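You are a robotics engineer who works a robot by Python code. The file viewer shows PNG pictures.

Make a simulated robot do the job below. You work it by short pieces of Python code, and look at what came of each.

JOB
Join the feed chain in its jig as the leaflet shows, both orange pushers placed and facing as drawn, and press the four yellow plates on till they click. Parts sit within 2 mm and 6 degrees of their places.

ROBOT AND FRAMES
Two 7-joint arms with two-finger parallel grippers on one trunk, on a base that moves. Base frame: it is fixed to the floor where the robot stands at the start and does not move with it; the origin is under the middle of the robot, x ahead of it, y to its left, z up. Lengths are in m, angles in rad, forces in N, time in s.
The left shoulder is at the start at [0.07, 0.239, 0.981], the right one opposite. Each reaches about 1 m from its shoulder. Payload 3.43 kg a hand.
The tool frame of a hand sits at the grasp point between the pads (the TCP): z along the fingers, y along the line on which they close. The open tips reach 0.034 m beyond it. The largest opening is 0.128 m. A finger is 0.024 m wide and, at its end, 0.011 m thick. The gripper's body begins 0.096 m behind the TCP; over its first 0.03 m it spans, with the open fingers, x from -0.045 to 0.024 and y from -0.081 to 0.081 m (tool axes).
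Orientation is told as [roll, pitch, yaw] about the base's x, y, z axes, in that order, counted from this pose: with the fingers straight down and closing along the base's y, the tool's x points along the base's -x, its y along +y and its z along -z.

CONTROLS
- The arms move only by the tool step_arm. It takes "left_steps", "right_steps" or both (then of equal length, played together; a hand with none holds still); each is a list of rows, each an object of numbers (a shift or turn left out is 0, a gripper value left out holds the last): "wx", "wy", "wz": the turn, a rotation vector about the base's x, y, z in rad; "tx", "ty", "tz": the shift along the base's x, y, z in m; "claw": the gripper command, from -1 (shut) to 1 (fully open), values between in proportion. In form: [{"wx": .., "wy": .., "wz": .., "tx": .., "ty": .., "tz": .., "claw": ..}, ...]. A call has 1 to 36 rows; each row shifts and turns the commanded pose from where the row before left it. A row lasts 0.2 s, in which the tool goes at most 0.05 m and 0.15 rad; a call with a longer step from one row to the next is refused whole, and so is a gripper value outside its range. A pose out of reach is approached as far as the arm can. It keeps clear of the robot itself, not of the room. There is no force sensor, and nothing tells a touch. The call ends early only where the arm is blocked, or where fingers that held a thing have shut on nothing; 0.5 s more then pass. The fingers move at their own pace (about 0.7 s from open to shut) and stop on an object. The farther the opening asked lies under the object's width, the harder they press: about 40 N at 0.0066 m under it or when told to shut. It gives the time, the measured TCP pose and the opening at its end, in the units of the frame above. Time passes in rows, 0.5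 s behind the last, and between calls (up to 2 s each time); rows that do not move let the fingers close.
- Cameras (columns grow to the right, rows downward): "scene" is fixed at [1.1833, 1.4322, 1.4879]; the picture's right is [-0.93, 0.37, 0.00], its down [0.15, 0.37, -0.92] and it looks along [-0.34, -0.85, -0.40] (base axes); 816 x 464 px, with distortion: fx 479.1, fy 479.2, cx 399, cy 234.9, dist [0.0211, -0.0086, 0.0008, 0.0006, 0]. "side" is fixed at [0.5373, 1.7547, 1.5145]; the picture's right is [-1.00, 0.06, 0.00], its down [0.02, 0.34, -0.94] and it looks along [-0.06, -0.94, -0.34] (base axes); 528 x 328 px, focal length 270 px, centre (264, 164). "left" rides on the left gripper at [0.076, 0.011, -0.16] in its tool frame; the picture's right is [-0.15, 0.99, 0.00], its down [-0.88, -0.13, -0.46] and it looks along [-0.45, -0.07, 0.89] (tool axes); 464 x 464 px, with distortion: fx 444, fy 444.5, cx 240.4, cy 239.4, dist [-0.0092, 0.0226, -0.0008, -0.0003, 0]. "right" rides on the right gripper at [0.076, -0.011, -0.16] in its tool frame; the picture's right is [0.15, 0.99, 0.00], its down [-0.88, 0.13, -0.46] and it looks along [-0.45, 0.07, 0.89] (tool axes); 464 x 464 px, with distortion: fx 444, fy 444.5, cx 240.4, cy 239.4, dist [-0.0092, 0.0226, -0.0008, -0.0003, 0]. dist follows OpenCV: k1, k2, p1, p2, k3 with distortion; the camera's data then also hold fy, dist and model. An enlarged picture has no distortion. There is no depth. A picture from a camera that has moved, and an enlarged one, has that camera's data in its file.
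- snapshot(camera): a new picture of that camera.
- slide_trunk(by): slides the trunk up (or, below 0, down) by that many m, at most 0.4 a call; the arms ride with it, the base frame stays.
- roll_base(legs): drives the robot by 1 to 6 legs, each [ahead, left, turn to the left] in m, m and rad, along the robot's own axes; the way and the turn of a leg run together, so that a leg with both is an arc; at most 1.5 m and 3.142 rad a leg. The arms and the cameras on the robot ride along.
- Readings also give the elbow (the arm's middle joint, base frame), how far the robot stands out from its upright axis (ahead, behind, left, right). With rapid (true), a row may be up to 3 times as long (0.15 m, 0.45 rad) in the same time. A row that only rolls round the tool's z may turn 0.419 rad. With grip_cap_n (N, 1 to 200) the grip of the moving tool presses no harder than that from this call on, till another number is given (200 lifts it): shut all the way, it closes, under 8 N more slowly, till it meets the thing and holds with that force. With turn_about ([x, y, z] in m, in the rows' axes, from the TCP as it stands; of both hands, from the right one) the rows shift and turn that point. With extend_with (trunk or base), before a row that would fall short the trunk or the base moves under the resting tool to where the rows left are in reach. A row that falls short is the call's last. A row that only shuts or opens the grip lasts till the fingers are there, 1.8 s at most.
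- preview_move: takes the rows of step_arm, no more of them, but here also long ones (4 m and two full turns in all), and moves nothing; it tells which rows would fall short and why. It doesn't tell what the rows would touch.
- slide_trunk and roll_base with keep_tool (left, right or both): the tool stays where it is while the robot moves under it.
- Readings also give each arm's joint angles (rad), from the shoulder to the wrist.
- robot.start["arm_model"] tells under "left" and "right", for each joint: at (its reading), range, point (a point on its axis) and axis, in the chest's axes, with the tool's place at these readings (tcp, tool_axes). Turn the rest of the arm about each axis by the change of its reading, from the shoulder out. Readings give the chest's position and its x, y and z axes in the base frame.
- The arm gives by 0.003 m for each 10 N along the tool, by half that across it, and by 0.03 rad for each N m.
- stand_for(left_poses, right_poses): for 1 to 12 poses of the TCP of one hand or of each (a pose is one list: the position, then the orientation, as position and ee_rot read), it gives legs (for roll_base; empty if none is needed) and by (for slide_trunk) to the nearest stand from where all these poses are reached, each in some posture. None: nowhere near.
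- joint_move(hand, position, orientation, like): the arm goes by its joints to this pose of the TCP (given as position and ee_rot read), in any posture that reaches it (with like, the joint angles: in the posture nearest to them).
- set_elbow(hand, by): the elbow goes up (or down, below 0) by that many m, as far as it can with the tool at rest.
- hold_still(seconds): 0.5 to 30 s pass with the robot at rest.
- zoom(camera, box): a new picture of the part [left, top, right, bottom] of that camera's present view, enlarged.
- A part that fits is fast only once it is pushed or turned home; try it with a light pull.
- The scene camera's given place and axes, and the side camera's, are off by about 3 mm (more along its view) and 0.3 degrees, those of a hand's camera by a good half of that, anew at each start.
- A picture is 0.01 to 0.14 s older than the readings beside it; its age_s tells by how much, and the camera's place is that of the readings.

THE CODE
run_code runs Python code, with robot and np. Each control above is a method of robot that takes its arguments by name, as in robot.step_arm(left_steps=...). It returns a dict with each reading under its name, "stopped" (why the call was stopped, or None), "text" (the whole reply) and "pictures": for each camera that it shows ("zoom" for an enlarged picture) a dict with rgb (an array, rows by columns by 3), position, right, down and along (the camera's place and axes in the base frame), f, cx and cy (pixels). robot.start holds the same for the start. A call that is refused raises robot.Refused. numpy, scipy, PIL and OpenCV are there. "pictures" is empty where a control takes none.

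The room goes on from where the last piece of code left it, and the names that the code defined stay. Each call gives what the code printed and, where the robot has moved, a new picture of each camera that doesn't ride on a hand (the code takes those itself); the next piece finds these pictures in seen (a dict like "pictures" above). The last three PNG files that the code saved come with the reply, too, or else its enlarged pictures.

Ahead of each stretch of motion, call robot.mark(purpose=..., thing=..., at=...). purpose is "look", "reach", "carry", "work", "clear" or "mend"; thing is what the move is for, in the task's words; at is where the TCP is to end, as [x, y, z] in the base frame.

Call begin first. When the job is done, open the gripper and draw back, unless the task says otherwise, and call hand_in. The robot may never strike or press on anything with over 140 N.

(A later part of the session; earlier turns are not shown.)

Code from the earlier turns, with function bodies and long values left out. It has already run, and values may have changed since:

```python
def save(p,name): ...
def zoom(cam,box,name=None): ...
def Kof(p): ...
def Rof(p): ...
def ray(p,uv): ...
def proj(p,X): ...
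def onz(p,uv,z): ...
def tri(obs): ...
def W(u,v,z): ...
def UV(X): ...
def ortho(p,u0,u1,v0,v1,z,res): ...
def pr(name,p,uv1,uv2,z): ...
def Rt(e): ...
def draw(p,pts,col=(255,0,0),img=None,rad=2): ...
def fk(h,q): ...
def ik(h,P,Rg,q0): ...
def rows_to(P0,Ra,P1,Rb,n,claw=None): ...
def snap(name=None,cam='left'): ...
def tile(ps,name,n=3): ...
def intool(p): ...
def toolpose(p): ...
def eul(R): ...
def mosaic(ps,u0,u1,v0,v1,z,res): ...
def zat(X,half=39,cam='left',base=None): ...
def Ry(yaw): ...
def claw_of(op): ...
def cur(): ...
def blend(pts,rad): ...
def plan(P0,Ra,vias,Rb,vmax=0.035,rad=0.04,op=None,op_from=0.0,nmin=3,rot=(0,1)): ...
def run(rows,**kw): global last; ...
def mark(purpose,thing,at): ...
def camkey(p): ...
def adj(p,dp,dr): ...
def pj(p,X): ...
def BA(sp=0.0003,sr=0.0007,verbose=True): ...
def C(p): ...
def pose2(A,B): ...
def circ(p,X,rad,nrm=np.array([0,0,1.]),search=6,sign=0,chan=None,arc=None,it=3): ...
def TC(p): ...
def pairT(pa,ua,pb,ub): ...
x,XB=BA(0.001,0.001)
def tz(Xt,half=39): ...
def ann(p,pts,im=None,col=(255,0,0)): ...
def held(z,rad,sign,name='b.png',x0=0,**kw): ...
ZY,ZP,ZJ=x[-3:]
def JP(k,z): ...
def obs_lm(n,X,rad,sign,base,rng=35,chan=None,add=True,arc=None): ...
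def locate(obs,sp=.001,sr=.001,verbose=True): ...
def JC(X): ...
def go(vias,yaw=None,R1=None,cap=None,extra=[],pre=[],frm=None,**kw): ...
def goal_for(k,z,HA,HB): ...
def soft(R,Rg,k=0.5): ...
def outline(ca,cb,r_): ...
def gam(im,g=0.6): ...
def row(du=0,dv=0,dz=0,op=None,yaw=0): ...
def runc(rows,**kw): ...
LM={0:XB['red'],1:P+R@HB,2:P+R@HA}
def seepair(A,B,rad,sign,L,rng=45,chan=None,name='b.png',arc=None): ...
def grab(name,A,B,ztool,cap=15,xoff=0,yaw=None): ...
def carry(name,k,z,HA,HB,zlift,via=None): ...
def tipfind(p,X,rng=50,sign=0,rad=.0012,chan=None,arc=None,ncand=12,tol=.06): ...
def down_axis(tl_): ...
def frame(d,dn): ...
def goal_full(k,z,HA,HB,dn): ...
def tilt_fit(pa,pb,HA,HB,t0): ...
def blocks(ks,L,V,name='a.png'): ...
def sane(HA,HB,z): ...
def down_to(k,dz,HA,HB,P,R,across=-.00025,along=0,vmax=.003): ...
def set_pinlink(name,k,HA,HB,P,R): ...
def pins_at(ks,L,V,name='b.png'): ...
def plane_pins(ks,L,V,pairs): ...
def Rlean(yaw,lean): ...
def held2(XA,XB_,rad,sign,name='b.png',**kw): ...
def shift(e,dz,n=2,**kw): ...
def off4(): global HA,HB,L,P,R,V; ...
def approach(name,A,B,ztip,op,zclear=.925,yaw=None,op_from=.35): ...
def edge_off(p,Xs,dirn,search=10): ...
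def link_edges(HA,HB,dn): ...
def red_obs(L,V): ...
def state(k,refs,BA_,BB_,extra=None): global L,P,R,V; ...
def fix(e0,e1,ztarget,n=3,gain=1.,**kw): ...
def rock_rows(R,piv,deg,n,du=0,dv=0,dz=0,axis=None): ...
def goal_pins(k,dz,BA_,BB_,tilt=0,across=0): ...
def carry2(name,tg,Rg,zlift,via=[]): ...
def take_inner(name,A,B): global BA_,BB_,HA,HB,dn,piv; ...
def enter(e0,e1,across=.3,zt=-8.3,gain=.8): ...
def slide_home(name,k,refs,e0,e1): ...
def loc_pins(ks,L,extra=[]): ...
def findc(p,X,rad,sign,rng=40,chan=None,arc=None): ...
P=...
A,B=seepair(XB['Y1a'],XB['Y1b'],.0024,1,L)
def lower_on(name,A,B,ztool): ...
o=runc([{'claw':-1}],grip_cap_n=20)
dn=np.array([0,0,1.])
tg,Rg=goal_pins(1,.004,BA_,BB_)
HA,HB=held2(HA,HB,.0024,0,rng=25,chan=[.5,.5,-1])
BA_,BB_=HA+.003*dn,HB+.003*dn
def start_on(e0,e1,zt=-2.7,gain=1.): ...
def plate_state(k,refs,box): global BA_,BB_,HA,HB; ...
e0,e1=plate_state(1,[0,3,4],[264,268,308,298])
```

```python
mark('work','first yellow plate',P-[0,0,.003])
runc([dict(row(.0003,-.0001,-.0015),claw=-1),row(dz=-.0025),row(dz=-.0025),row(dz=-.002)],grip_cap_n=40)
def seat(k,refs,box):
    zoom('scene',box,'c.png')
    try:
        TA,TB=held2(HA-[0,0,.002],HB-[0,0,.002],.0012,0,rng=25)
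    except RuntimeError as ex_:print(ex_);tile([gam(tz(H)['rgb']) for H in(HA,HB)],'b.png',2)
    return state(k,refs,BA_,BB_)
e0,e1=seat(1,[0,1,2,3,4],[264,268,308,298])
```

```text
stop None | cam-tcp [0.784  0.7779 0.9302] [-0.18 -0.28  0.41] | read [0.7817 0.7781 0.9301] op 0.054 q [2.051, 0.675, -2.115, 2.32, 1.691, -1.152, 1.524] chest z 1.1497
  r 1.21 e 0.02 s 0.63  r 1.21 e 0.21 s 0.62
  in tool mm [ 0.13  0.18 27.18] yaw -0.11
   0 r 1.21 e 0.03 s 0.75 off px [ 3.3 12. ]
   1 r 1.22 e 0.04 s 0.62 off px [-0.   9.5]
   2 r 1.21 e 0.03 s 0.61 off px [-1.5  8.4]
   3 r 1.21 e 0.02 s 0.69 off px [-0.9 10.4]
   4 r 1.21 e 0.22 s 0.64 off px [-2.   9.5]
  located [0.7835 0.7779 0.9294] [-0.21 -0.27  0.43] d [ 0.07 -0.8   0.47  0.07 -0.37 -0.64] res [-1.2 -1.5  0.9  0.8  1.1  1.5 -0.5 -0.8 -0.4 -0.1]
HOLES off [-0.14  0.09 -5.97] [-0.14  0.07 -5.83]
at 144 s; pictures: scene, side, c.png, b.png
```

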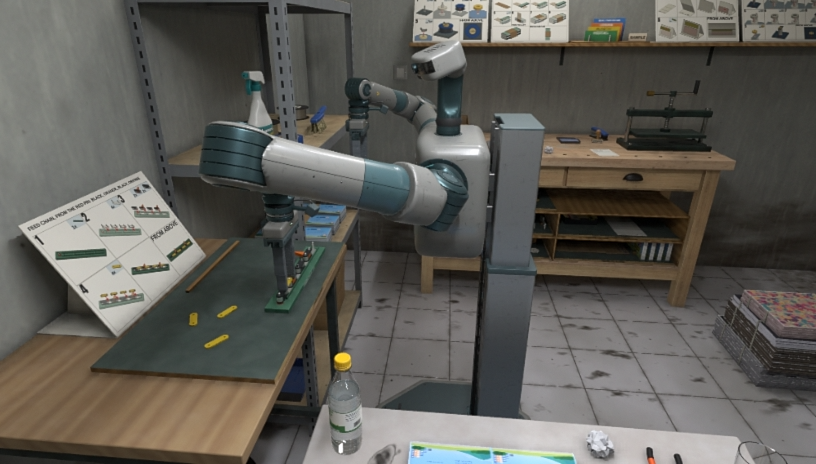

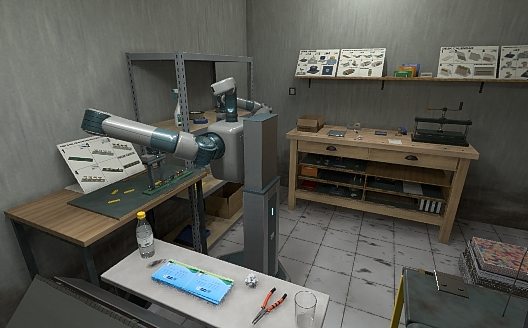

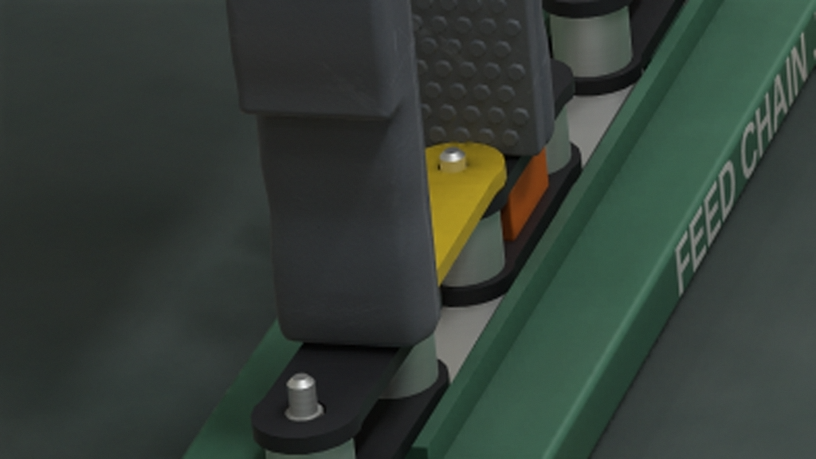

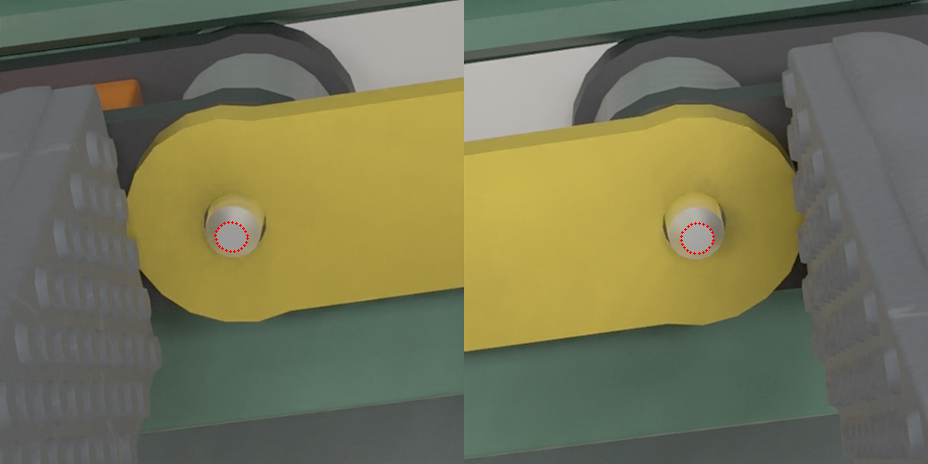

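```python
runc([row(dz=.003),row(dz=.0028),row(dz=.0012)])
e0,e1=seat(1,[0,4],[264,268,308,298])
def plate_edges():
    F=frame(HB-HA,dn);c=(HA+HB)/2;p=TC(tz(c));ys=np.linspace(-.008,.008,60)
    print('  plate edges mm',[round(edge_off(p,[c+F@[xx,y,zz] for y in ys],F[:,0],search=9)[0]*1000,2) for xx,zz in((.0079,.003),(-.0079,0))])
plate_edges()
```

```text
stop None | cam-tcp [0.7853 0.7778 0.9316] [-0.31 -0.11  0.47] | read [0.7823 0.7788 0.9314] op 0.054 q [2.053, 0.677, -2.112, 2.32, 1.7, -1.155, 1.52] chest z 1.1495
  r 1.21 e 0.02 s 0.63  r 1.21 e 0.02 s 0.63
  in tool mm [ 0.13  0.18 27.16] yaw -0.08
   0 r 1.22 e 0.01 s 0.75 off px [ 2.3 26.8]
   4 r 1.21 e 0.24 s 0.64 off px [-1.3 26.7]
  located [0.7836 0.778  0.9303] [-0.3  -0.09  0.46] d [-0.07 -2.    0.38  0.41 -0.    0.23] res [-0.   0.   0.  -0.2]
HOLES off [-0.1   0.12 -5.1 ] [-0.08  0.09 -4.9 ]
  plate edges mm [np.float64(0.14), np.float64(-0.15)]
at 145 s; pictures: scene, side, c.png, b.png
```

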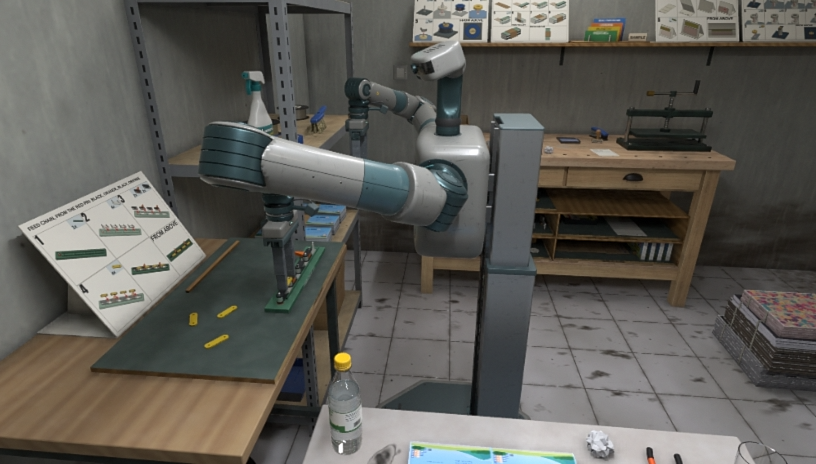

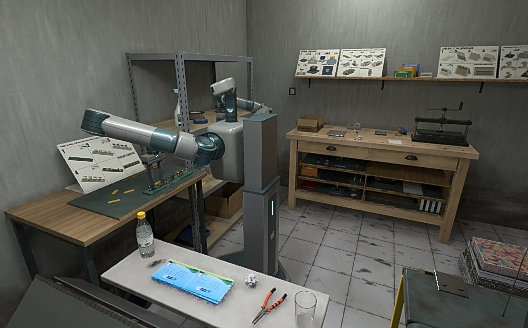

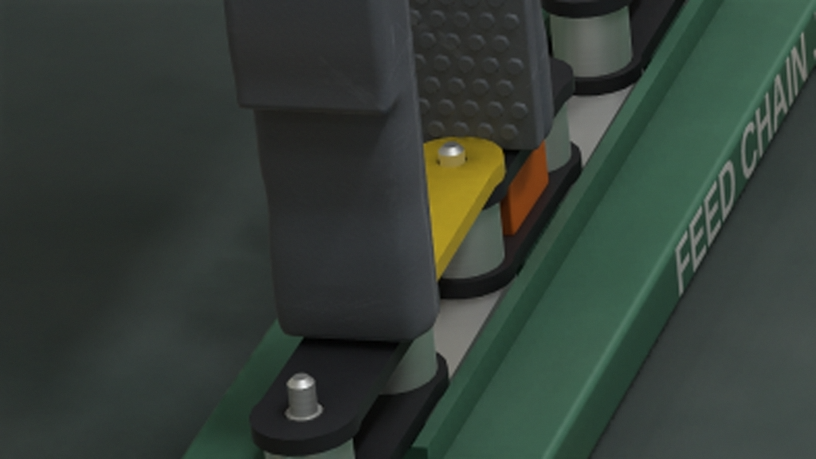

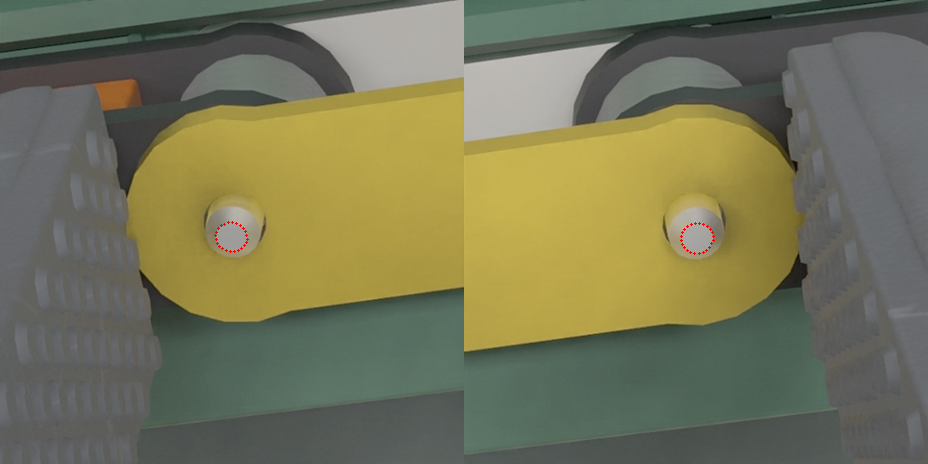

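```python
def let_go(name,rise):
    mark('clear',name,P);runc([row(dz=-rise*1e-3-.0002),row(op=.062)],grip_cap_n=20)
let_go('first yellow plate',1.0)
L=snap();P,R,V=loc_pins([0,4],L);LM[1],LM[2]=pins_at([1,2],L,V)
L=approach('second yellow plate',XB['Y2a'],XB['Y2b'],ZY+.008,.070,zclear=.922,op_from=.4)
zoom('scene',[255,235,345,310],'c.png')
A,B=seepair(XB['Y2a'],XB['Y2b'],.0024,1,L)
```

```text
stop None | cam-tcp [0.7834 0.7767 0.9303] [-0.35 -0.04  0.49] | read [0.7822 0.7791 0.9309] op 0.0618 q [2.051, 0.677, -2.114, 2.32, 1.698, -1.155, 1.522] chest z 1.1497
   0 r 1.21 e 0.02 s 0.77 off px [-19.5   2.9]
   4 r 1.21 e 0.22 s 0.64 off px [-23.3   6.5]
  located [0.7836 0.7782 0.9297] [-0.3  -0.04  0.44] d [ 1.52 -0.35  0.52  0.13  0.28  1.1 ] res [ 0.1  0.5  0.  -0.6]
  pin 1 [-0.44  0.23  0.  ] r 1.210 e 0.04
  pin 2 [-0.11  0.27  0.  ] r 1.204 e 0.05
stop None | cam-tcp [0.9029 0.8725 0.9077] [  0.46  -0.04 -22.38] | read [0.9025 0.872  0.9078] op 0.0698 q [1.953, 0.803, -2.126, 1.95, 1.716, -1.227, 0.656] chest z 1.152
  rows 9 err mm [0.01 1.25 0.73] deg [ 0.41 -0.21  0.26] act-cmd [0.8273 0.9091 0.9429]
   a r 2.43 e 0.02 s 0.92 off px [0.2 3.4]
   b r 2.43 e 0.04 s 0.91 off px [2.2 2.5]
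  pose (array([0.9027, 0.8714, 0.8663]), np.float64(-22.567345876776503), np.float64(0.037999999999999944)) expected z 0.8649
at 148 s; pictures: scene, side, a.png, c.png, b.png
```

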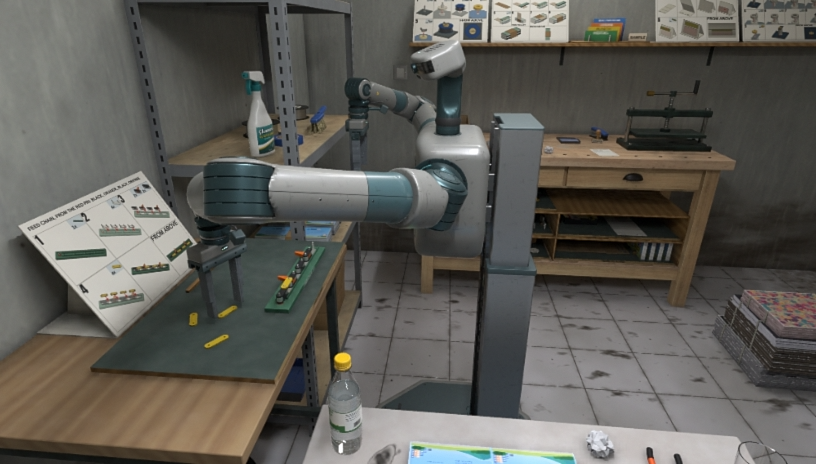

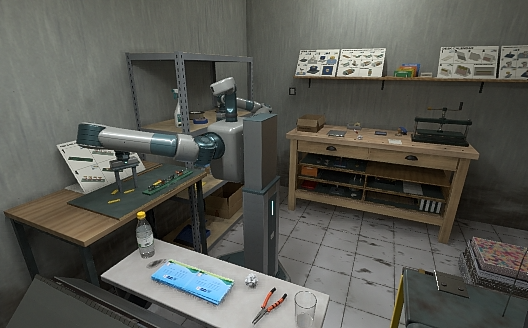

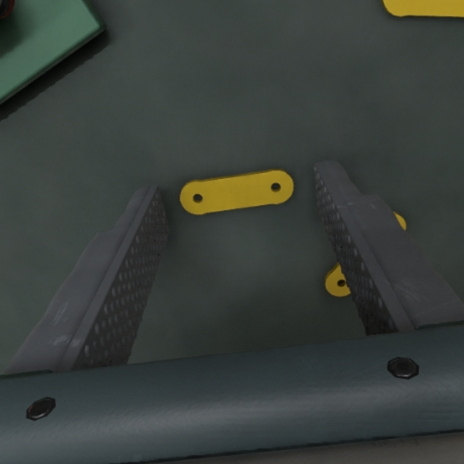

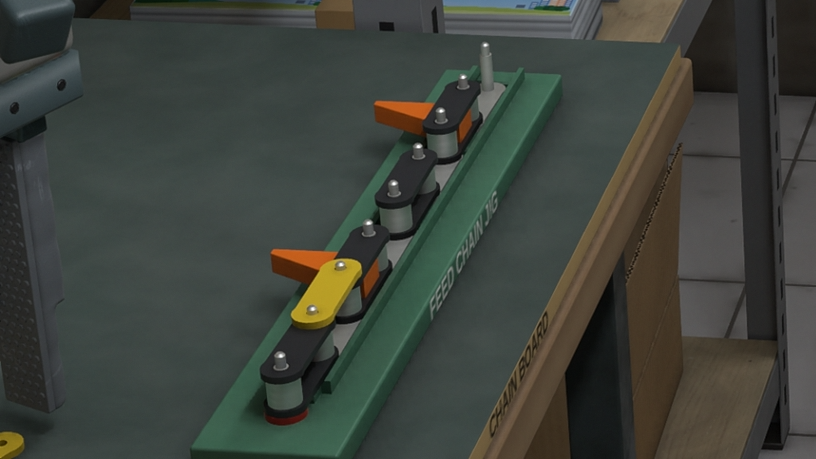

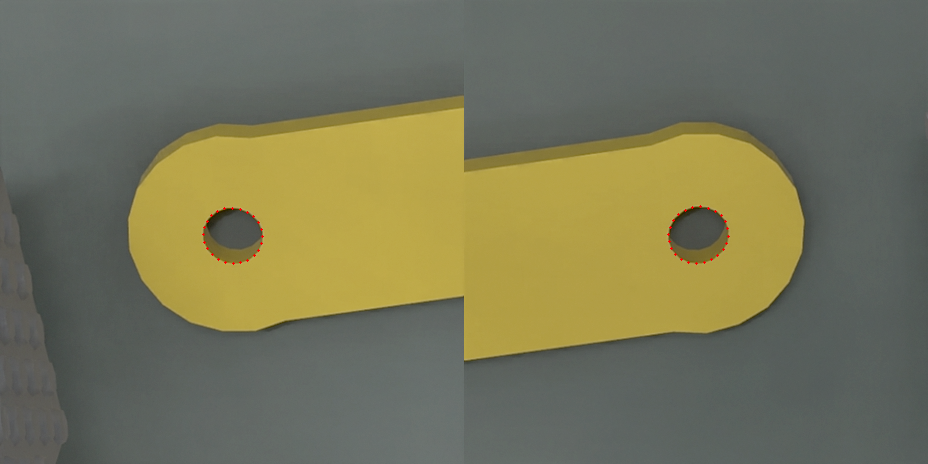

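```python
def take_plate(name,A,B):
    global HA,HB,BA_,BB_
    lower_on(name,A,B,.0305)
    HA,HB=held2([0,-.019,.0305],[0,.019,.0305],.0024,1,rng=45);z=(HA+HB)[2]/2
    pre=[row(dz=.0301-z)] if z>.0309 else []
    o=runc(pre+[{'claw':-1}],grip_cap_n=20);assert .050<o['left_opening']<.056
    HA,HB=held2([0,-.019,.03],[0,.019,.03],.0024,1,rng=40);sane(HA,HB,.030);BA_,BB_=HA+.003*dn,HB+.003*dn
    assert (HA+HB)[2]/2<.0314
def over_pins(name,k,refs):
    global HA,HB,BA_,BB_
    tg,Rg=goal_pins(k,.0045,BA_,BB_);carry2(name,tg,Rg,.062)
    HA,HB=held2(HA,HB,.0024,0,rng=25,chan=[.5,.5,-1]);BA_,BB_=HA+.003*dn,HB+.003*dn;plate_edges()
    return state(k,refs,BA_,BB_)
take_plate('second yellow plate',A,B)
e0,e1=over_pins('second yellow plate',3,[1,2,5,6])
```

```text
stop None | cam-tcp [0.9022 0.8717 0.8955] [ -0.05  -0.35 -22.91] | read [0.9027 0.8719 0.8961] op 0.0698 q [1.93, 0.805, -2.128, 1.948, 1.696, -1.208, 0.651] chest z 1.152
  rows 3 err mm [-0.44  0.42 -1.29] deg [-0.39 -0.2  -0.34] act-cmd [0.8269 0.9095 0.9416]
  r 2.42 e 0.13 s 0.92  r 2.42 e 0.24 s 0.91
  in tool mm [ 0.25 -0.39 29.88] yaw 0.29
stop None | cam-tcp [0.9027 0.8713 0.8963] [  0.05  -0.1  -22.88] | read [0.9023 0.8719 0.8965] op 0.0538 q [1.93, 0.805, -2.128, 1.948, 1.7, -1.211, 0.651] chest z 1.152
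  r 2.41 e 0.23 s 0.90  r 2.41 e 0.13 s 0.91
  in tool mm [ 0.24  0.03 30.11] yaw 0.31
stop None | cam-tcp [0.7839 0.7017 0.9389] [-0.22  0.09  0.25] | read [0.7823 0.7027 0.9393] op 0.0538 q [2.046, 0.475, -2.054, 2.257, 1.758, -1.117, 1.639] chest z 1.1515
  rows 12 err mm [ 0.07 -0.51 -0.85] deg [-0.22  0.09  0.27] act-cmd [0.8275 0.9086 0.9416]
  r 2.41 e 0.22 s 0.88  r 2.41 e 0.23 s 0.89
  in tool mm [ 0.22  0.05 30.04] yaw 0.27
  plate edges mm [np.float64(0.14), np.float64(-0.14)]
   1 r 1.21 e 0.24 s 0.57 off px [-5.3  4.7]
   2 r 1.21 e 0.01 s 0.72 off px [-6.1  3.9]
   5 r 1.21 e 0.04 s 0.69 off px [-6.4  5.6]
   6 r 1.20 e 0.02 s 0.66 off px [-5.8  9.2]
  located [0.7836 0.7022 0.9386] [-0.19  0.1   0.18] d [ 0.47 -0.45  0.12  0.15 -0.15  1.41] res [-0.2 -0.5  0.3  1.   0.3  1.2 -0.4 -1.8]
HOLES off [-0.32  0.12  3.33] [-0.21  0.1   3.46]
at 153 s; pictures: scene, side, a.png, b.png
```

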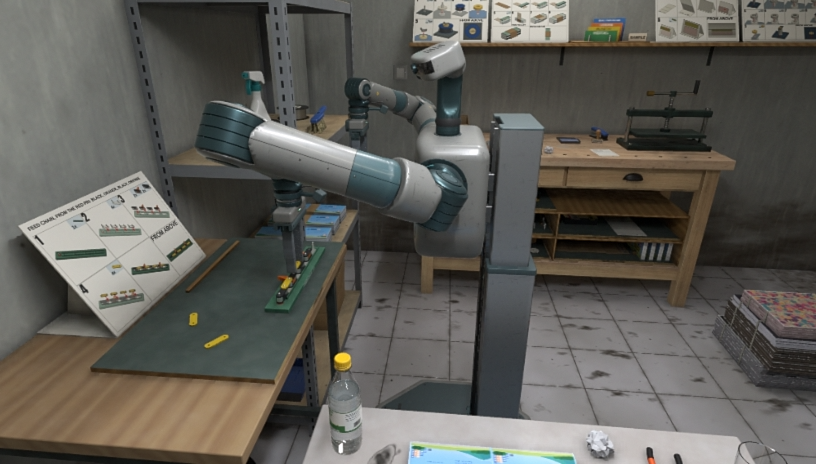

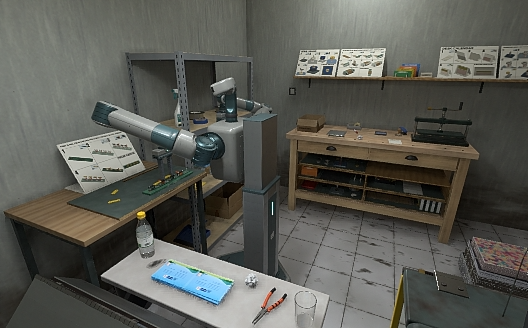

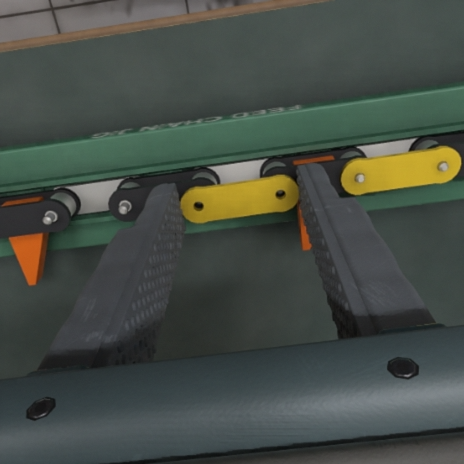

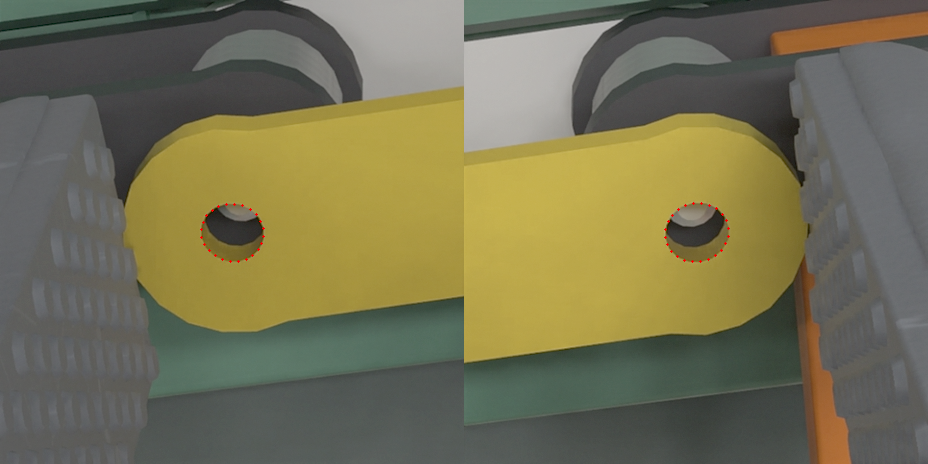

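```python
def tips_tool():
    TA,TB=held2(HA-[0,0,.002],HB-[0,0,.002],.0012,0,rng=25);return ((HA+HB)[2]-(TA+TB)[2])*500
def press_pull(name,k,refs,far,box,e0,e1):
    mark('carry',name,P-[0,0,.008]);start_on(e0,e1,gain=.8)
    e0,e1=plate_state(k,refs,box);e=(e0+e1)/2;assert e[2]<-1.8 and np.abs(e[:2]).max()<.9
    mark('work',name,P-[0,0,.003]);dz=(-5.9-e[2]-5.8)*1e-3
    runc([dict(row(-e[0]*.5e-3,e[1]*.5e-3,dz*.2),claw=-1),row(dz=dz*.3),row(dz=dz*.3),row(dz=dz*.2)],grip_cap_n=40)
    pro=tips_tool();plate_edges();e0,e1=state(k,far,BA_,BB_);z0=(e0+e1)[2]/2;print('PROTRUSION',pro);s0=zoom('scene',box);assert pro>2.6
    runc([row(dz=.003),row(dz=.0028),row(dz=.0013)])
    pro2=tips_tool();plate_edges();e0,e1=state(k,far,BA_,BB_);rise=(e0+e1)[2]/2-z0;s1_=zoom('scene',box);tile([s0,s1_],'c.png',2)
    print('PULL rise %.2f protrusion %.2f -> %.2f'%(rise,pro,pro2));return rise,pro,pro2
res=press_pull('second yellow plate',3,[1,2,5,6],[1,6],[272,255,316,285],e0,e1)
```

```text
stop None | cam-tcp [0.7836 0.7024 0.9324] [-0.13  0.1   0.29] | read [0.7842 0.7026 0.9342] op 0.0538 q [2.035, 0.473, -2.059, 2.257, 1.742, -1.114, 1.646] chest z 1.1514
  r 2.42 e 0.08 s 0.50  r 2.41 e 0.22 s 0.79
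  in tool mm [ 0.21  0.04 30.1 ] yaw 0.29
   1 r 1.21 e 0.02 s 0.58 off px [ 1.3 -7.6]
   2 r 1.21 e 0.02 s 0.69 off px [ 1.1 -7.5]
   5 r 1.20 e 0.01 s 0.69 off px [ 3.3 -5.1]
   6 r 1.20 e 0.22 s 0.64 off px [ 5.8 -0.6]
  located [0.7838 0.7021 0.9328] [-0.1   0.09  0.17] d [-0.13  0.42 -0.29 -0.01 -0.56  2.07] res [-0.4 -0.1  0.5  0.9  0.7  1.4 -0.8 -2.1]
HOLES off [-0.12  0.13 -2.45] [-0.01  0.11 -2.38]
stop None | cam-tcp [0.7848 0.7023 0.9302] [ 0.   -0.16 -0.27] | read [0.7831 0.7033 0.9297] op 0.0534 q [2.026, 0.469, -2.063, 2.255, 1.73, -1.112, 1.641] chest z 1.1506
  r 1.21 e 0.02 s 0.63  r 1.21 e 0.01 s 0.62
  in tool mm [ 0.26  0.04 26.94] yaw 0.44
  plate edges mm [np.float64(0.13), np.float64(-0.15)]
   1 r 1.22 e 0.03 s 0.59 off px [ 8.  17.4]
   6 r 1.21 e 0.24 s 0.63 off px [ 5.6 22. ]
  located [0.7835 0.702  0.9293] [ 0.04 -0.15 -0.37] d [-0.48 -1.45  0.23  0.38 -0.26  1.64] res [ 0.   0.6 -0.1 -0.7]
HOLES off [-0.08  0.16 -5.93] [-0.32  0.15 -5.96]
PROTRUSION 3.1647827606796906
stop None | cam-tcp [0.7855 0.703  0.9312] [-0.03  0.27 -0.23] | read [0.7837 0.7023 0.9309] op 0.0534 q [2.026, 0.471, -2.059, 2.251, 1.738, -1.115, 1.634] chest z 1.1504
  r 1.21 e 0.01 s 0.62  r 1.21 e 0.03 s 0.64
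  in tool mm [ 0.24  0.03 26.93] yaw 0.41
  plate edges mm [np.float64(0.13), np.float64(-0.15)]
   1 r 1.22 e 0.24 s 0.59 off px [20.9 16.1]
   6 r 1.22 e 0.01 s 0.65 off px [ 8.5 24.7]
  located [0.7844 0.702  0.9296] [ 0.01  0.29 -0.37] d [-1.02 -1.57  1.03  0.43 -0.46  2.41] res [ 0.   0.9 -0.1 -1.1]
HOLES off [ 0.53  0.18 -5.67] [ 0.29  0.17 -5.68]
PULL rise 0.27 protrusion 3.16 -> 3.17
at 156 s; pictures: scene, side, b.png, c.png
```

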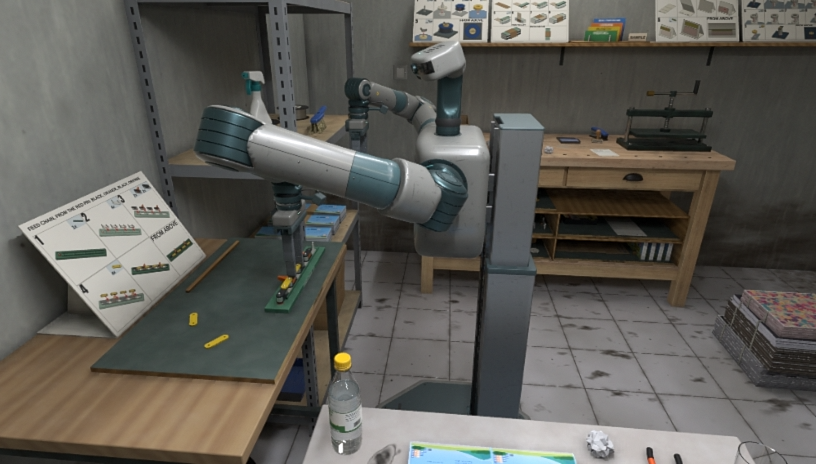

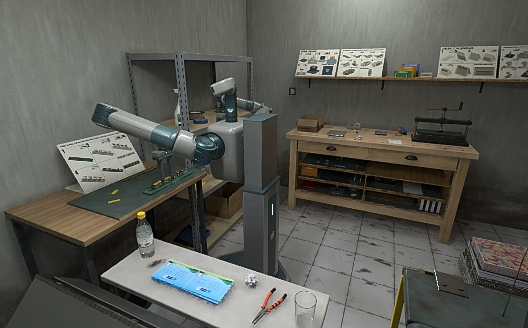

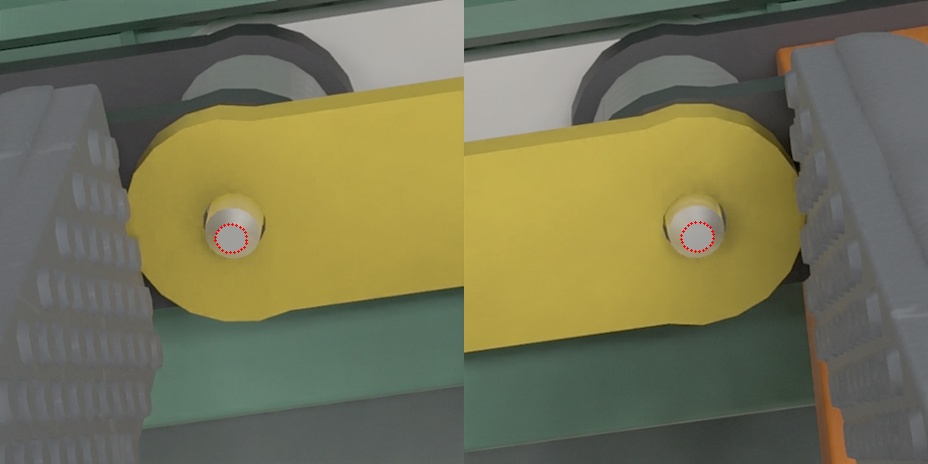

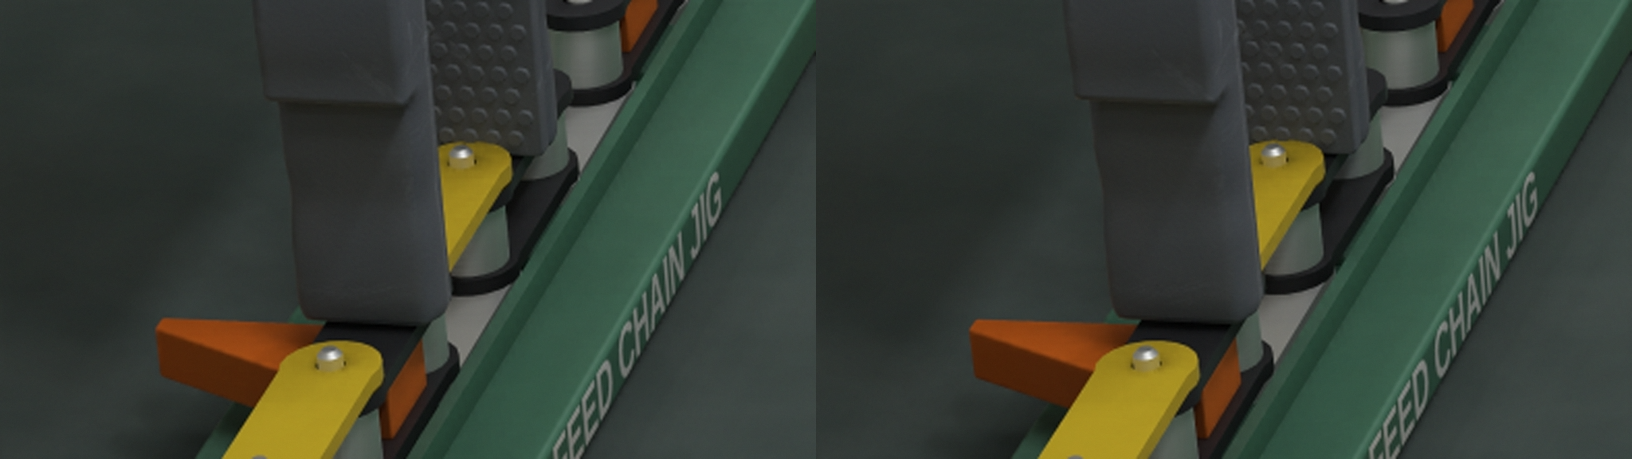

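```python
runc([row(-.0003,0,.001)])
pro2=tips_tool();plate_edges();e0,e1=state(3,[1,6],BA_,BB_);rise=(e0+e1)[2]/2+5.95;zoom('scene',[272,255,316,285],'c.png');print(rise,pro2)
```

```text
stop None | cam-tcp [0.7846 0.7032 0.9313] [-0.16  0.09 -0.3 ] | read [0.7845 0.7023 0.9321] op 0.0534 q [2.028, 0.473, -2.059, 2.255, 1.738, -1.115, 1.637] chest z 1.1505
  r 1.21 e 0.04 s 0.63  r 1.21 e 0.02 s 0.63
  in tool mm [ 0.25  0.04 26.94] yaw 0.46
  plate edges mm [np.float64(0.13), np.float64(-0.14)]
   1 r 1.21 e 0.23 s 0.58 off px [17.4  3.7]
   6 r 1.21 e 0.07 s 0.36 off px [11.7  8.5]
  located [0.7842 0.7022 0.9307] [-0.15  0.1  -0.38] d [-1.03 -0.48  0.45  0.16 -0.38  1.32] res [-0.   0.5 -0.1 -0.6]
HOLES off [ 0.47  0.11 -4.63] [ 0.22  0.09 -4.54]
1.3662417801731834 3.1576212479759445
at 156 s; pictures: scene, side, b.png, c.png
```

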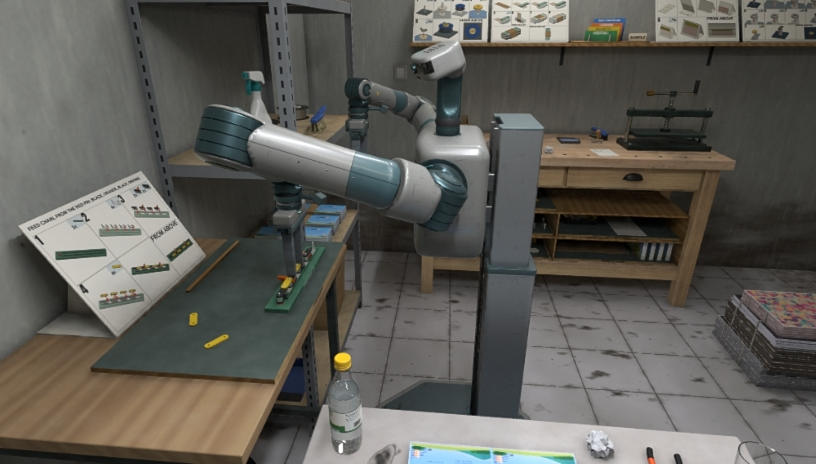

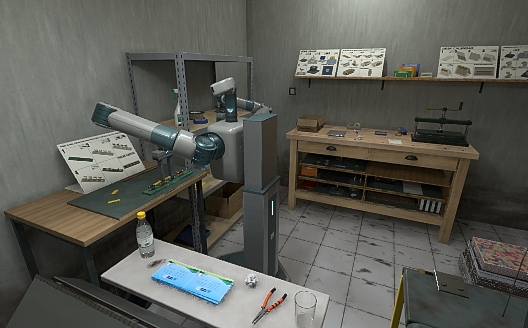

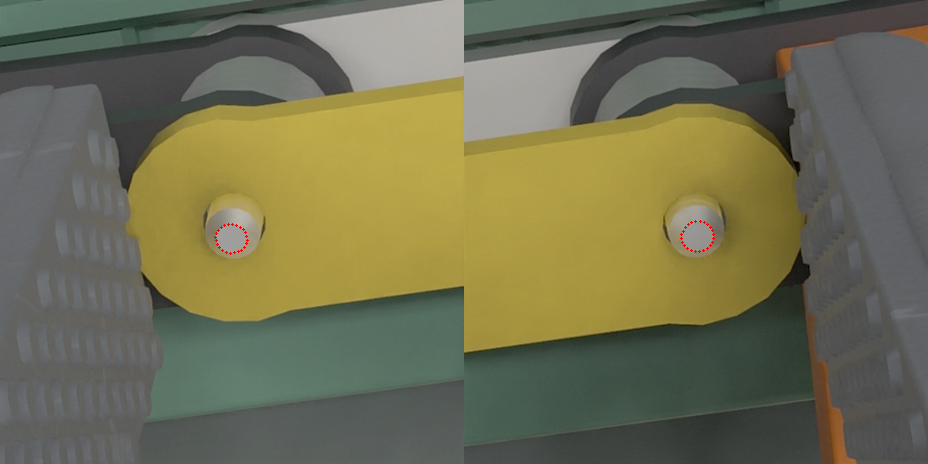

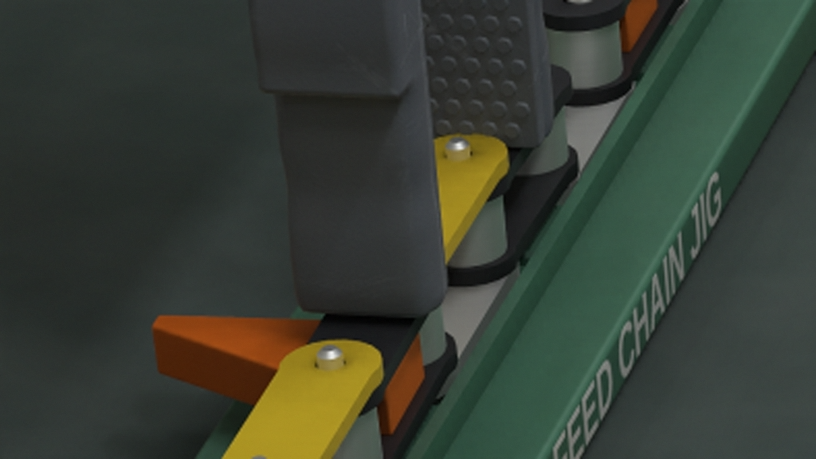

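```python
def let_go(name,rise,e):
    mark('clear',name,P);runc([row(-e[0]*1e-3,e[1]*1e-3,-rise*1e-3-.0003),row(op=.062)],grip_cap_n=20)
let_go('second yellow plate',rise,(e0+e1)/2)
L=snap();P,R,V=loc_pins([1,2,6],L);LM[3],LM[4],LM[6]=pins_at([3,4,6],L,V)
L=approach('third yellow plate',XB['Y3a'],XB['Y3b'],ZY+.008,.070,zclear=.922,op_from=.4)
zoom('scene',[255,235,345,310],'c.png')
A,B=seepair(XB['Y3a'],XB['Y3b'],.0024,1,L)
```

```text
stop None | cam-tcp [0.7849 0.7021 0.9294] [-0.05  0.21 -0.25] | read [0.784  0.7026 0.9306] op 0.0624 q [2.035, 0.466, -2.073, 2.253, 1.738, -1.103, 1.635] chest z 1.1507
   1 r 1.21 e 0.01 s 0.59 off px [-0.3  9.9]
   2 r 1.21 e 0.22 s 0.65 off px [-0.7  8.5]
   6 r 1.21 e 0.05 s 0.64 off px [ 2.1 16.7]
  located [0.784  0.7022 0.9291] [ 0.    0.22 -0.39] d [-0.01 -0.86 -0.11  0.31 -0.34  2.68] res [-0.3 -0.6  0.6  2.  -0.3 -1.6]
  pin 3 [-0.07  0.19  0.  ] r 1.210 e 0.02
  pin 4 [0.09 0.25 0.  ] r 1.207 e 0.03
  pin 6 [-0.13 -0.19  0.  ] r 1.206 e 0.25
stop None | cam-tcp [0.9654 0.9116 0.9075] [ 0.02  0.04 26.31] | read [0.9654 0.9112 0.9069] op 0.0702 q [1.923, 0.782, -2.129, 1.705, 1.784, -1.241, 1.278] chest z 1.1524
  rows 14 err mm [-2.18  1.62  0.6 ] deg [ 0.    0.04 -0.02] act-cmd [0.8266 0.9104 0.9417]
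   a r 2.43 e 0.23 s 0.91 off px [-1.5 -4.8]
   b r 2.43 e 0.20 s 0.92 off px [ 1.9 -4.8]
  pose (array([0.9666, 0.9097, 0.8665]), np.float64(26.26047808998817), np.float64(0.037999999999999874)) expected z 0.8649
at 161 s; pictures: scene, side, a.png, c.png, b.png
```

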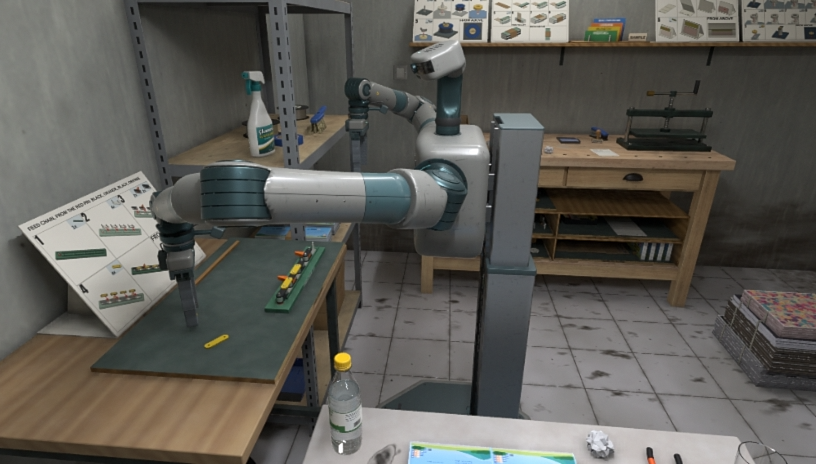

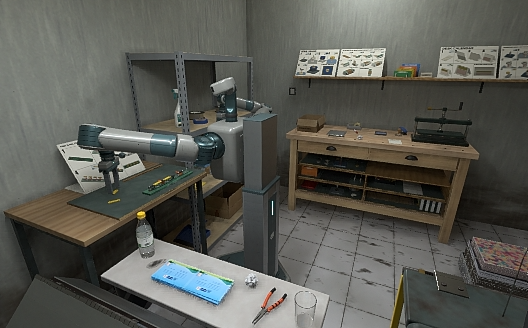

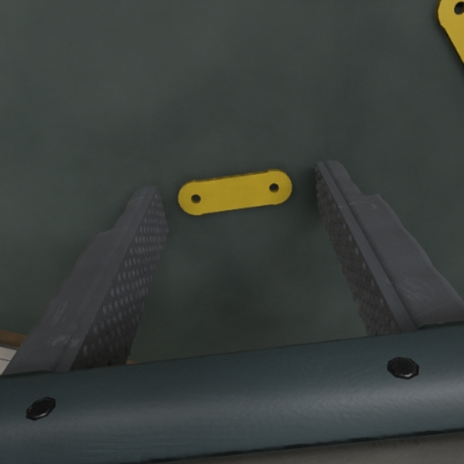

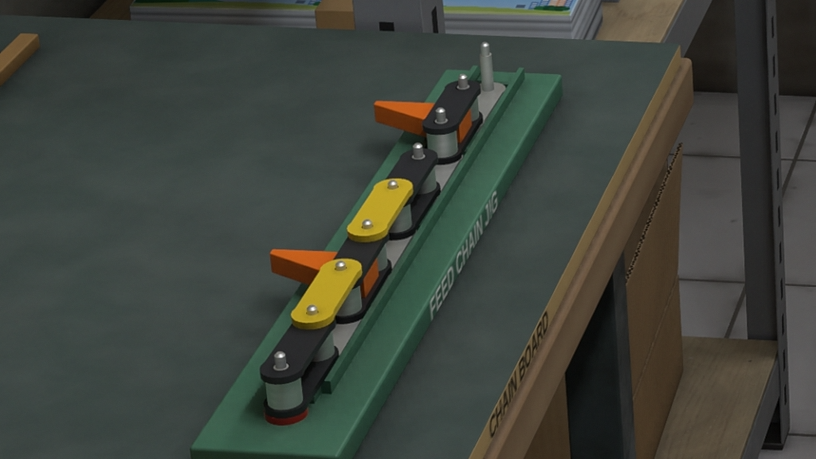

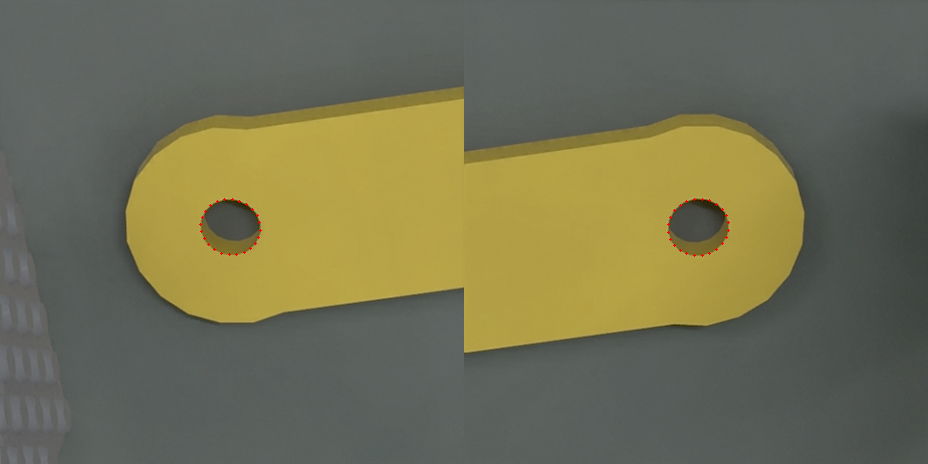

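```python
take_plate('third yellow plate',A,B)
e0,e1=over_pins('third yellow plate',5,[3,4,7])
LM[7],LM[8]=pins_at([7,8],L,V,'c.png')
```

```text
stop None | cam-tcp [0.9672 0.9085 0.8969] [ 0.16  0.03 26.32] | read [0.9666 0.9098 0.8968] op 0.0702 q [1.904, 0.773, -2.129, 1.7, 1.772, -1.227, 1.283] chest z 1.1524
  rows 3 err mm [ 0.62 -1.19 -0.03] deg [0.13 0.08 0.06] act-cmd [0.8273 0.9092 0.9416]
  r 2.41 e 0.22 s 0.91  r 2.41 e 0.21 s 0.91
  in tool mm [-0.52  0.86 30.89] yaw 0.01
stop None | cam-tcp [0.9669 0.9082 0.8974] [ 0.14 -0.15 26.27] | read [0.9664 0.9097 0.8971] op 0.054 q [1.904, 0.773, -2.129, 1.703, 1.77, -1.227, 1.286] chest z 1.1524
  r 2.40 e 0.23 s 0.91  r 2.40 e 0.22 s 0.90
  in tool mm [-0.57  0.04 31.17] yaw 0.06
stop None | cam-tcp [0.7838 0.625  0.9403] [-0.4   0.13  0.27] | read [0.7832 0.6258 0.9407] op 0.0539 q [1.984, 0.305, -1.951, 2.155, 1.78, -1.148, 1.733] chest z 1.1509
  rows 17 err mm [ 1.03 -1.48 -0.52] deg [-0.4   0.13  0.34] act-cmd [0.828  0.9074 0.9416]
  r 2.41 e 0.21 s 0.88  r 2.42 e 0.24 s 0.87
  in tool mm [-0.59  0.04 31.16] yaw 0.07
  plate edges mm [np.float64(0.13), np.float64(-0.14)]
   3 r 1.21 e 0.03 s 0.56 off px [-11.2  10.2]
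   4 r 1.21 e 0.05 s 0.72 off px [-11.3  11.6]
   7 r 1.21 e 0.01 s 0.69 off px [-10.6  17.1]
  located [0.783  0.6259 0.9397] [-0.33  0.14  0.13] d [ 0.85 -1.04  0.08  0.36 -0.11  2.6 ] res [ 0.   0.8  0.2  0.6 -0.2 -1.6]
HOLES off [0.08 0.72 3.3 ] [0.21 0.71 3.52]
  pin 7 [-0.17 -0.17  0.  ] r 1.204 e 0.01
  pin 8 [-0.75 -0.22  0.  ] r 1.204 e 0.06
at 167 s; pictures: scene, side, a.png, b.png, c.png
```

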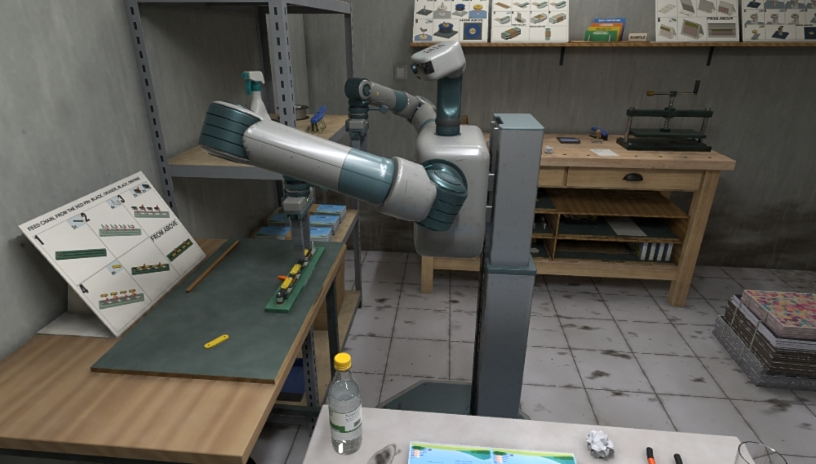

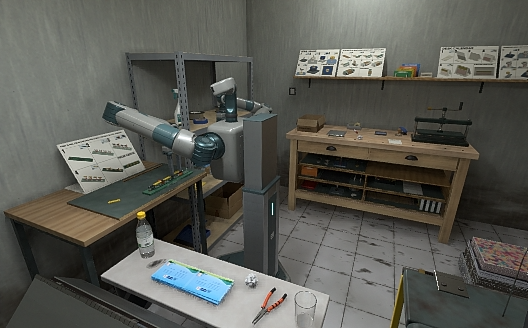

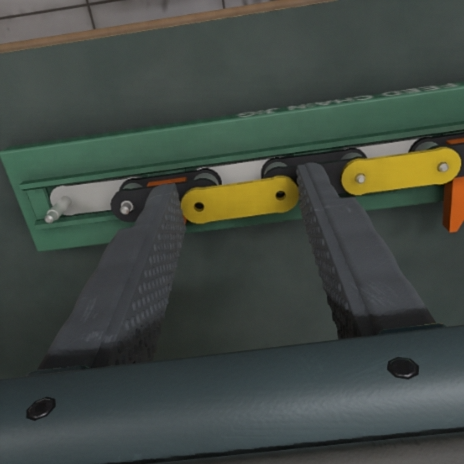

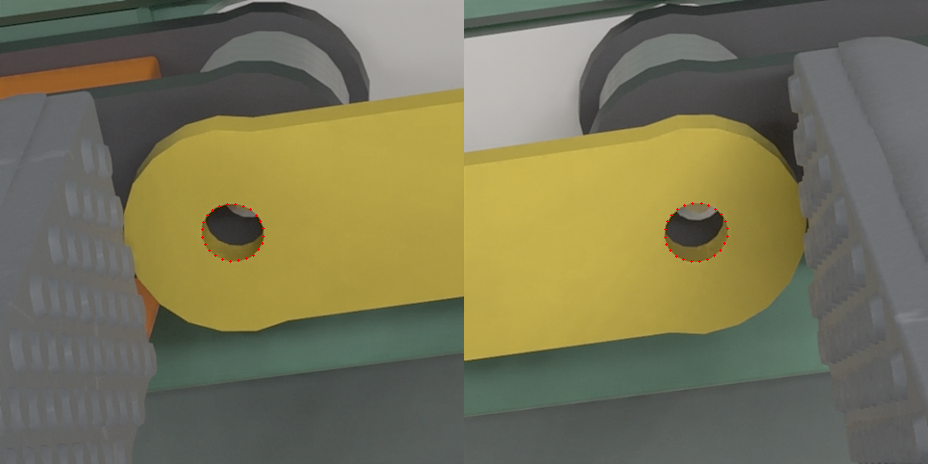

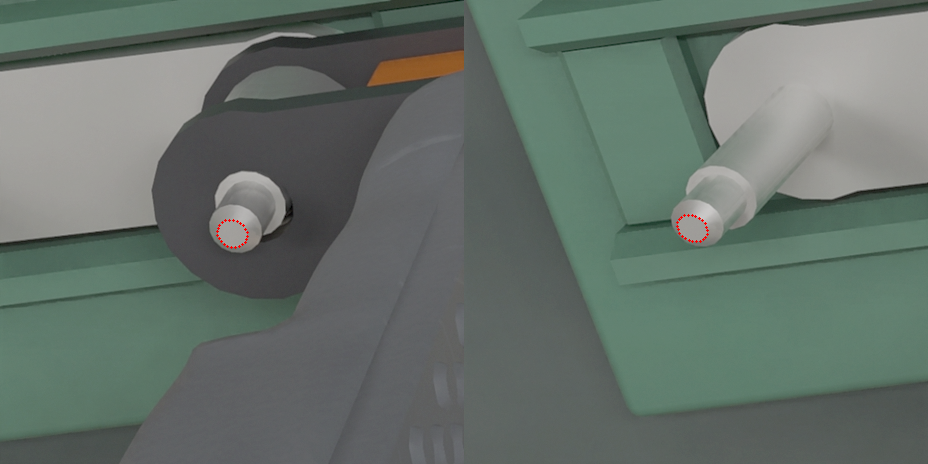

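```python
def press_pull(name,k,refs,far,box,e0,e1):
    mark('carry',name,P-[0,0,.008]);start_on(e0,e1,gain=.8)
    e0,e1=plate_state(k,refs,box);e=(e0+e1)/2;assert e[2]<-1.8 and np.abs(e[:2]).max()<.9
    mark('work',name,P-[0,0,.003]);dz=(-5.9-e[2]-5.8)*1e-3
    runc([dict(row(-e[0]*.5e-3,e[1]*.5e-3,dz*.2),claw=-1),row(dz=dz*.3),row(dz=dz*.3),row(dz=dz*.2)],grip_cap_n=40)
    pro=tips_tool();plate_edges();e0,e1=state(k,far,BA_,BB_);z0=(e0+e1)[2]/2;print('PROTRUSION',pro);s0=zoom('scene',box);assert pro>2.6
    runc([row(dz=.003),row(dz=.003),row(dz=.0017)])
    pro2=tips_tool();plate_edges();e0,e1=state(k,far,BA_,BB_);rise=(e0+e1)[2]/2-z0;s1_=zoom('scene',box);tile([s0,s1_],'c.png',2)
    print('PULL rise %.2f protrusion %.2f -> %.2f'%(rise,pro,pro2));return rise,(e0+e1)/2
rise,e=press_pull('third yellow plate',5,[3,4,7,8],[3,8],[280,242,324,272],e0,e1)
```

```text
stop None | cam-tcp [0.7837 0.6267 0.9341] [-0.29  0.05  0.23] | read [0.7823 0.6255 0.9356] op 0.0539 q [1.974, 0.304, -1.96, 2.157, 1.765, -1.143, 1.74] chest z 1.1509
  r 2.41 e 0.25 s 0.83  r 2.40 e 0.25 s 0.85
  in tool mm [-0.62  0.06 31.18] yaw -0.02
   3 r 1.21 e 0.01 s 0.58 off px [11.8 10. ]
   4 r 1.21 e 0.05 s 0.69 off px [10.5 10.8]
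   7 r 1.21 e 0.04 s 0.68 off px [ 8.8 14.4]
   8 r 1.21 e 0.04 s 0.65 off px [ 8.5 14.9]
  located [0.7828 0.6261 0.9334] [-0.26  0.06  0.13] d [-0.69 -0.95  0.28  0.27 -0.43  1.78] res [-0.2  0.4  0.3  0.5 -0.  -0.6 -0.1 -0.4]
HOLES off [ 0.02  0.49 -3.05] [ 0.1   0.48 -2.87]
stop None | cam-tcp [0.7829 0.6258 0.9301] [ 0.05 -0.21 -0.18] | read [0.7833 0.6258 0.931 ] op 0.0536 q [1.969, 0.298, -1.965, 2.161, 1.749, -1.141, 1.744] chest z 1.1512
  r 1.21 e 0.22 s 0.53  r 1.22 e 0.13 s 0.61
  in tool mm [-0.53  0.2  27.08] yaw 0.39
  plate edges mm [np.float64(-0.15), np.float64(-0.52)]
   3 r 1.22 e 0.03 s 0.58 off px [1.9 4.5]
   8 r 1.21 e 0.12 s 0.64 off px [-4.6  8.7]
  located [0.7826 0.626  0.9293] [ 0.08 -0.21 -0.24] d [ 0.12 -0.52  0.57  0.15 -0.06  1.1 ] res [ 0.   0.4 -0.  -0.5]
HOLES off [ 0.15  0.41 -7.01] [-0.02  0.4  -7.06]
PROTRUSION 4.1045969877459845
stop None | cam-tcp [0.7828 0.6266 0.932 ] [-0.19 -0.1  -0.12] | read [0.783  0.6258 0.9328] op 0.0536 q [1.972, 0.3, -1.96, 2.161, 1.756, -1.147, 1.742] chest z 1.1508
  r 1.21 e 0.04 s 0.55  r 1.22 e 0.02 s 0.59
  in tool mm [-0.52  0.19 27.06] yaw 0.39
  plate edges mm [np.float64(-0.15), np.float64(-0.52)]
   3 r 1.20 e 0.05 s 0.59 off px [15.2 -1.4]
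   8 r 1.20 e 0.23 s 0.64 off px [6.7 6.6]
  located [0.7828 0.6258 0.9312] [-0.15 -0.09 -0.23] d [-0.76 -0.24  0.73  0.15 -0.38  2.12] res [ 0.   0.8 -0.1 -0.9]
HOLES off [ 0.25  0.71 -5.19] [ 0.08  0.7  -5.09]
PULL rise 1.89 protrusion 4.10 -> 4.12
at 170 s; pictures: scene, side, b.png, c.png
```

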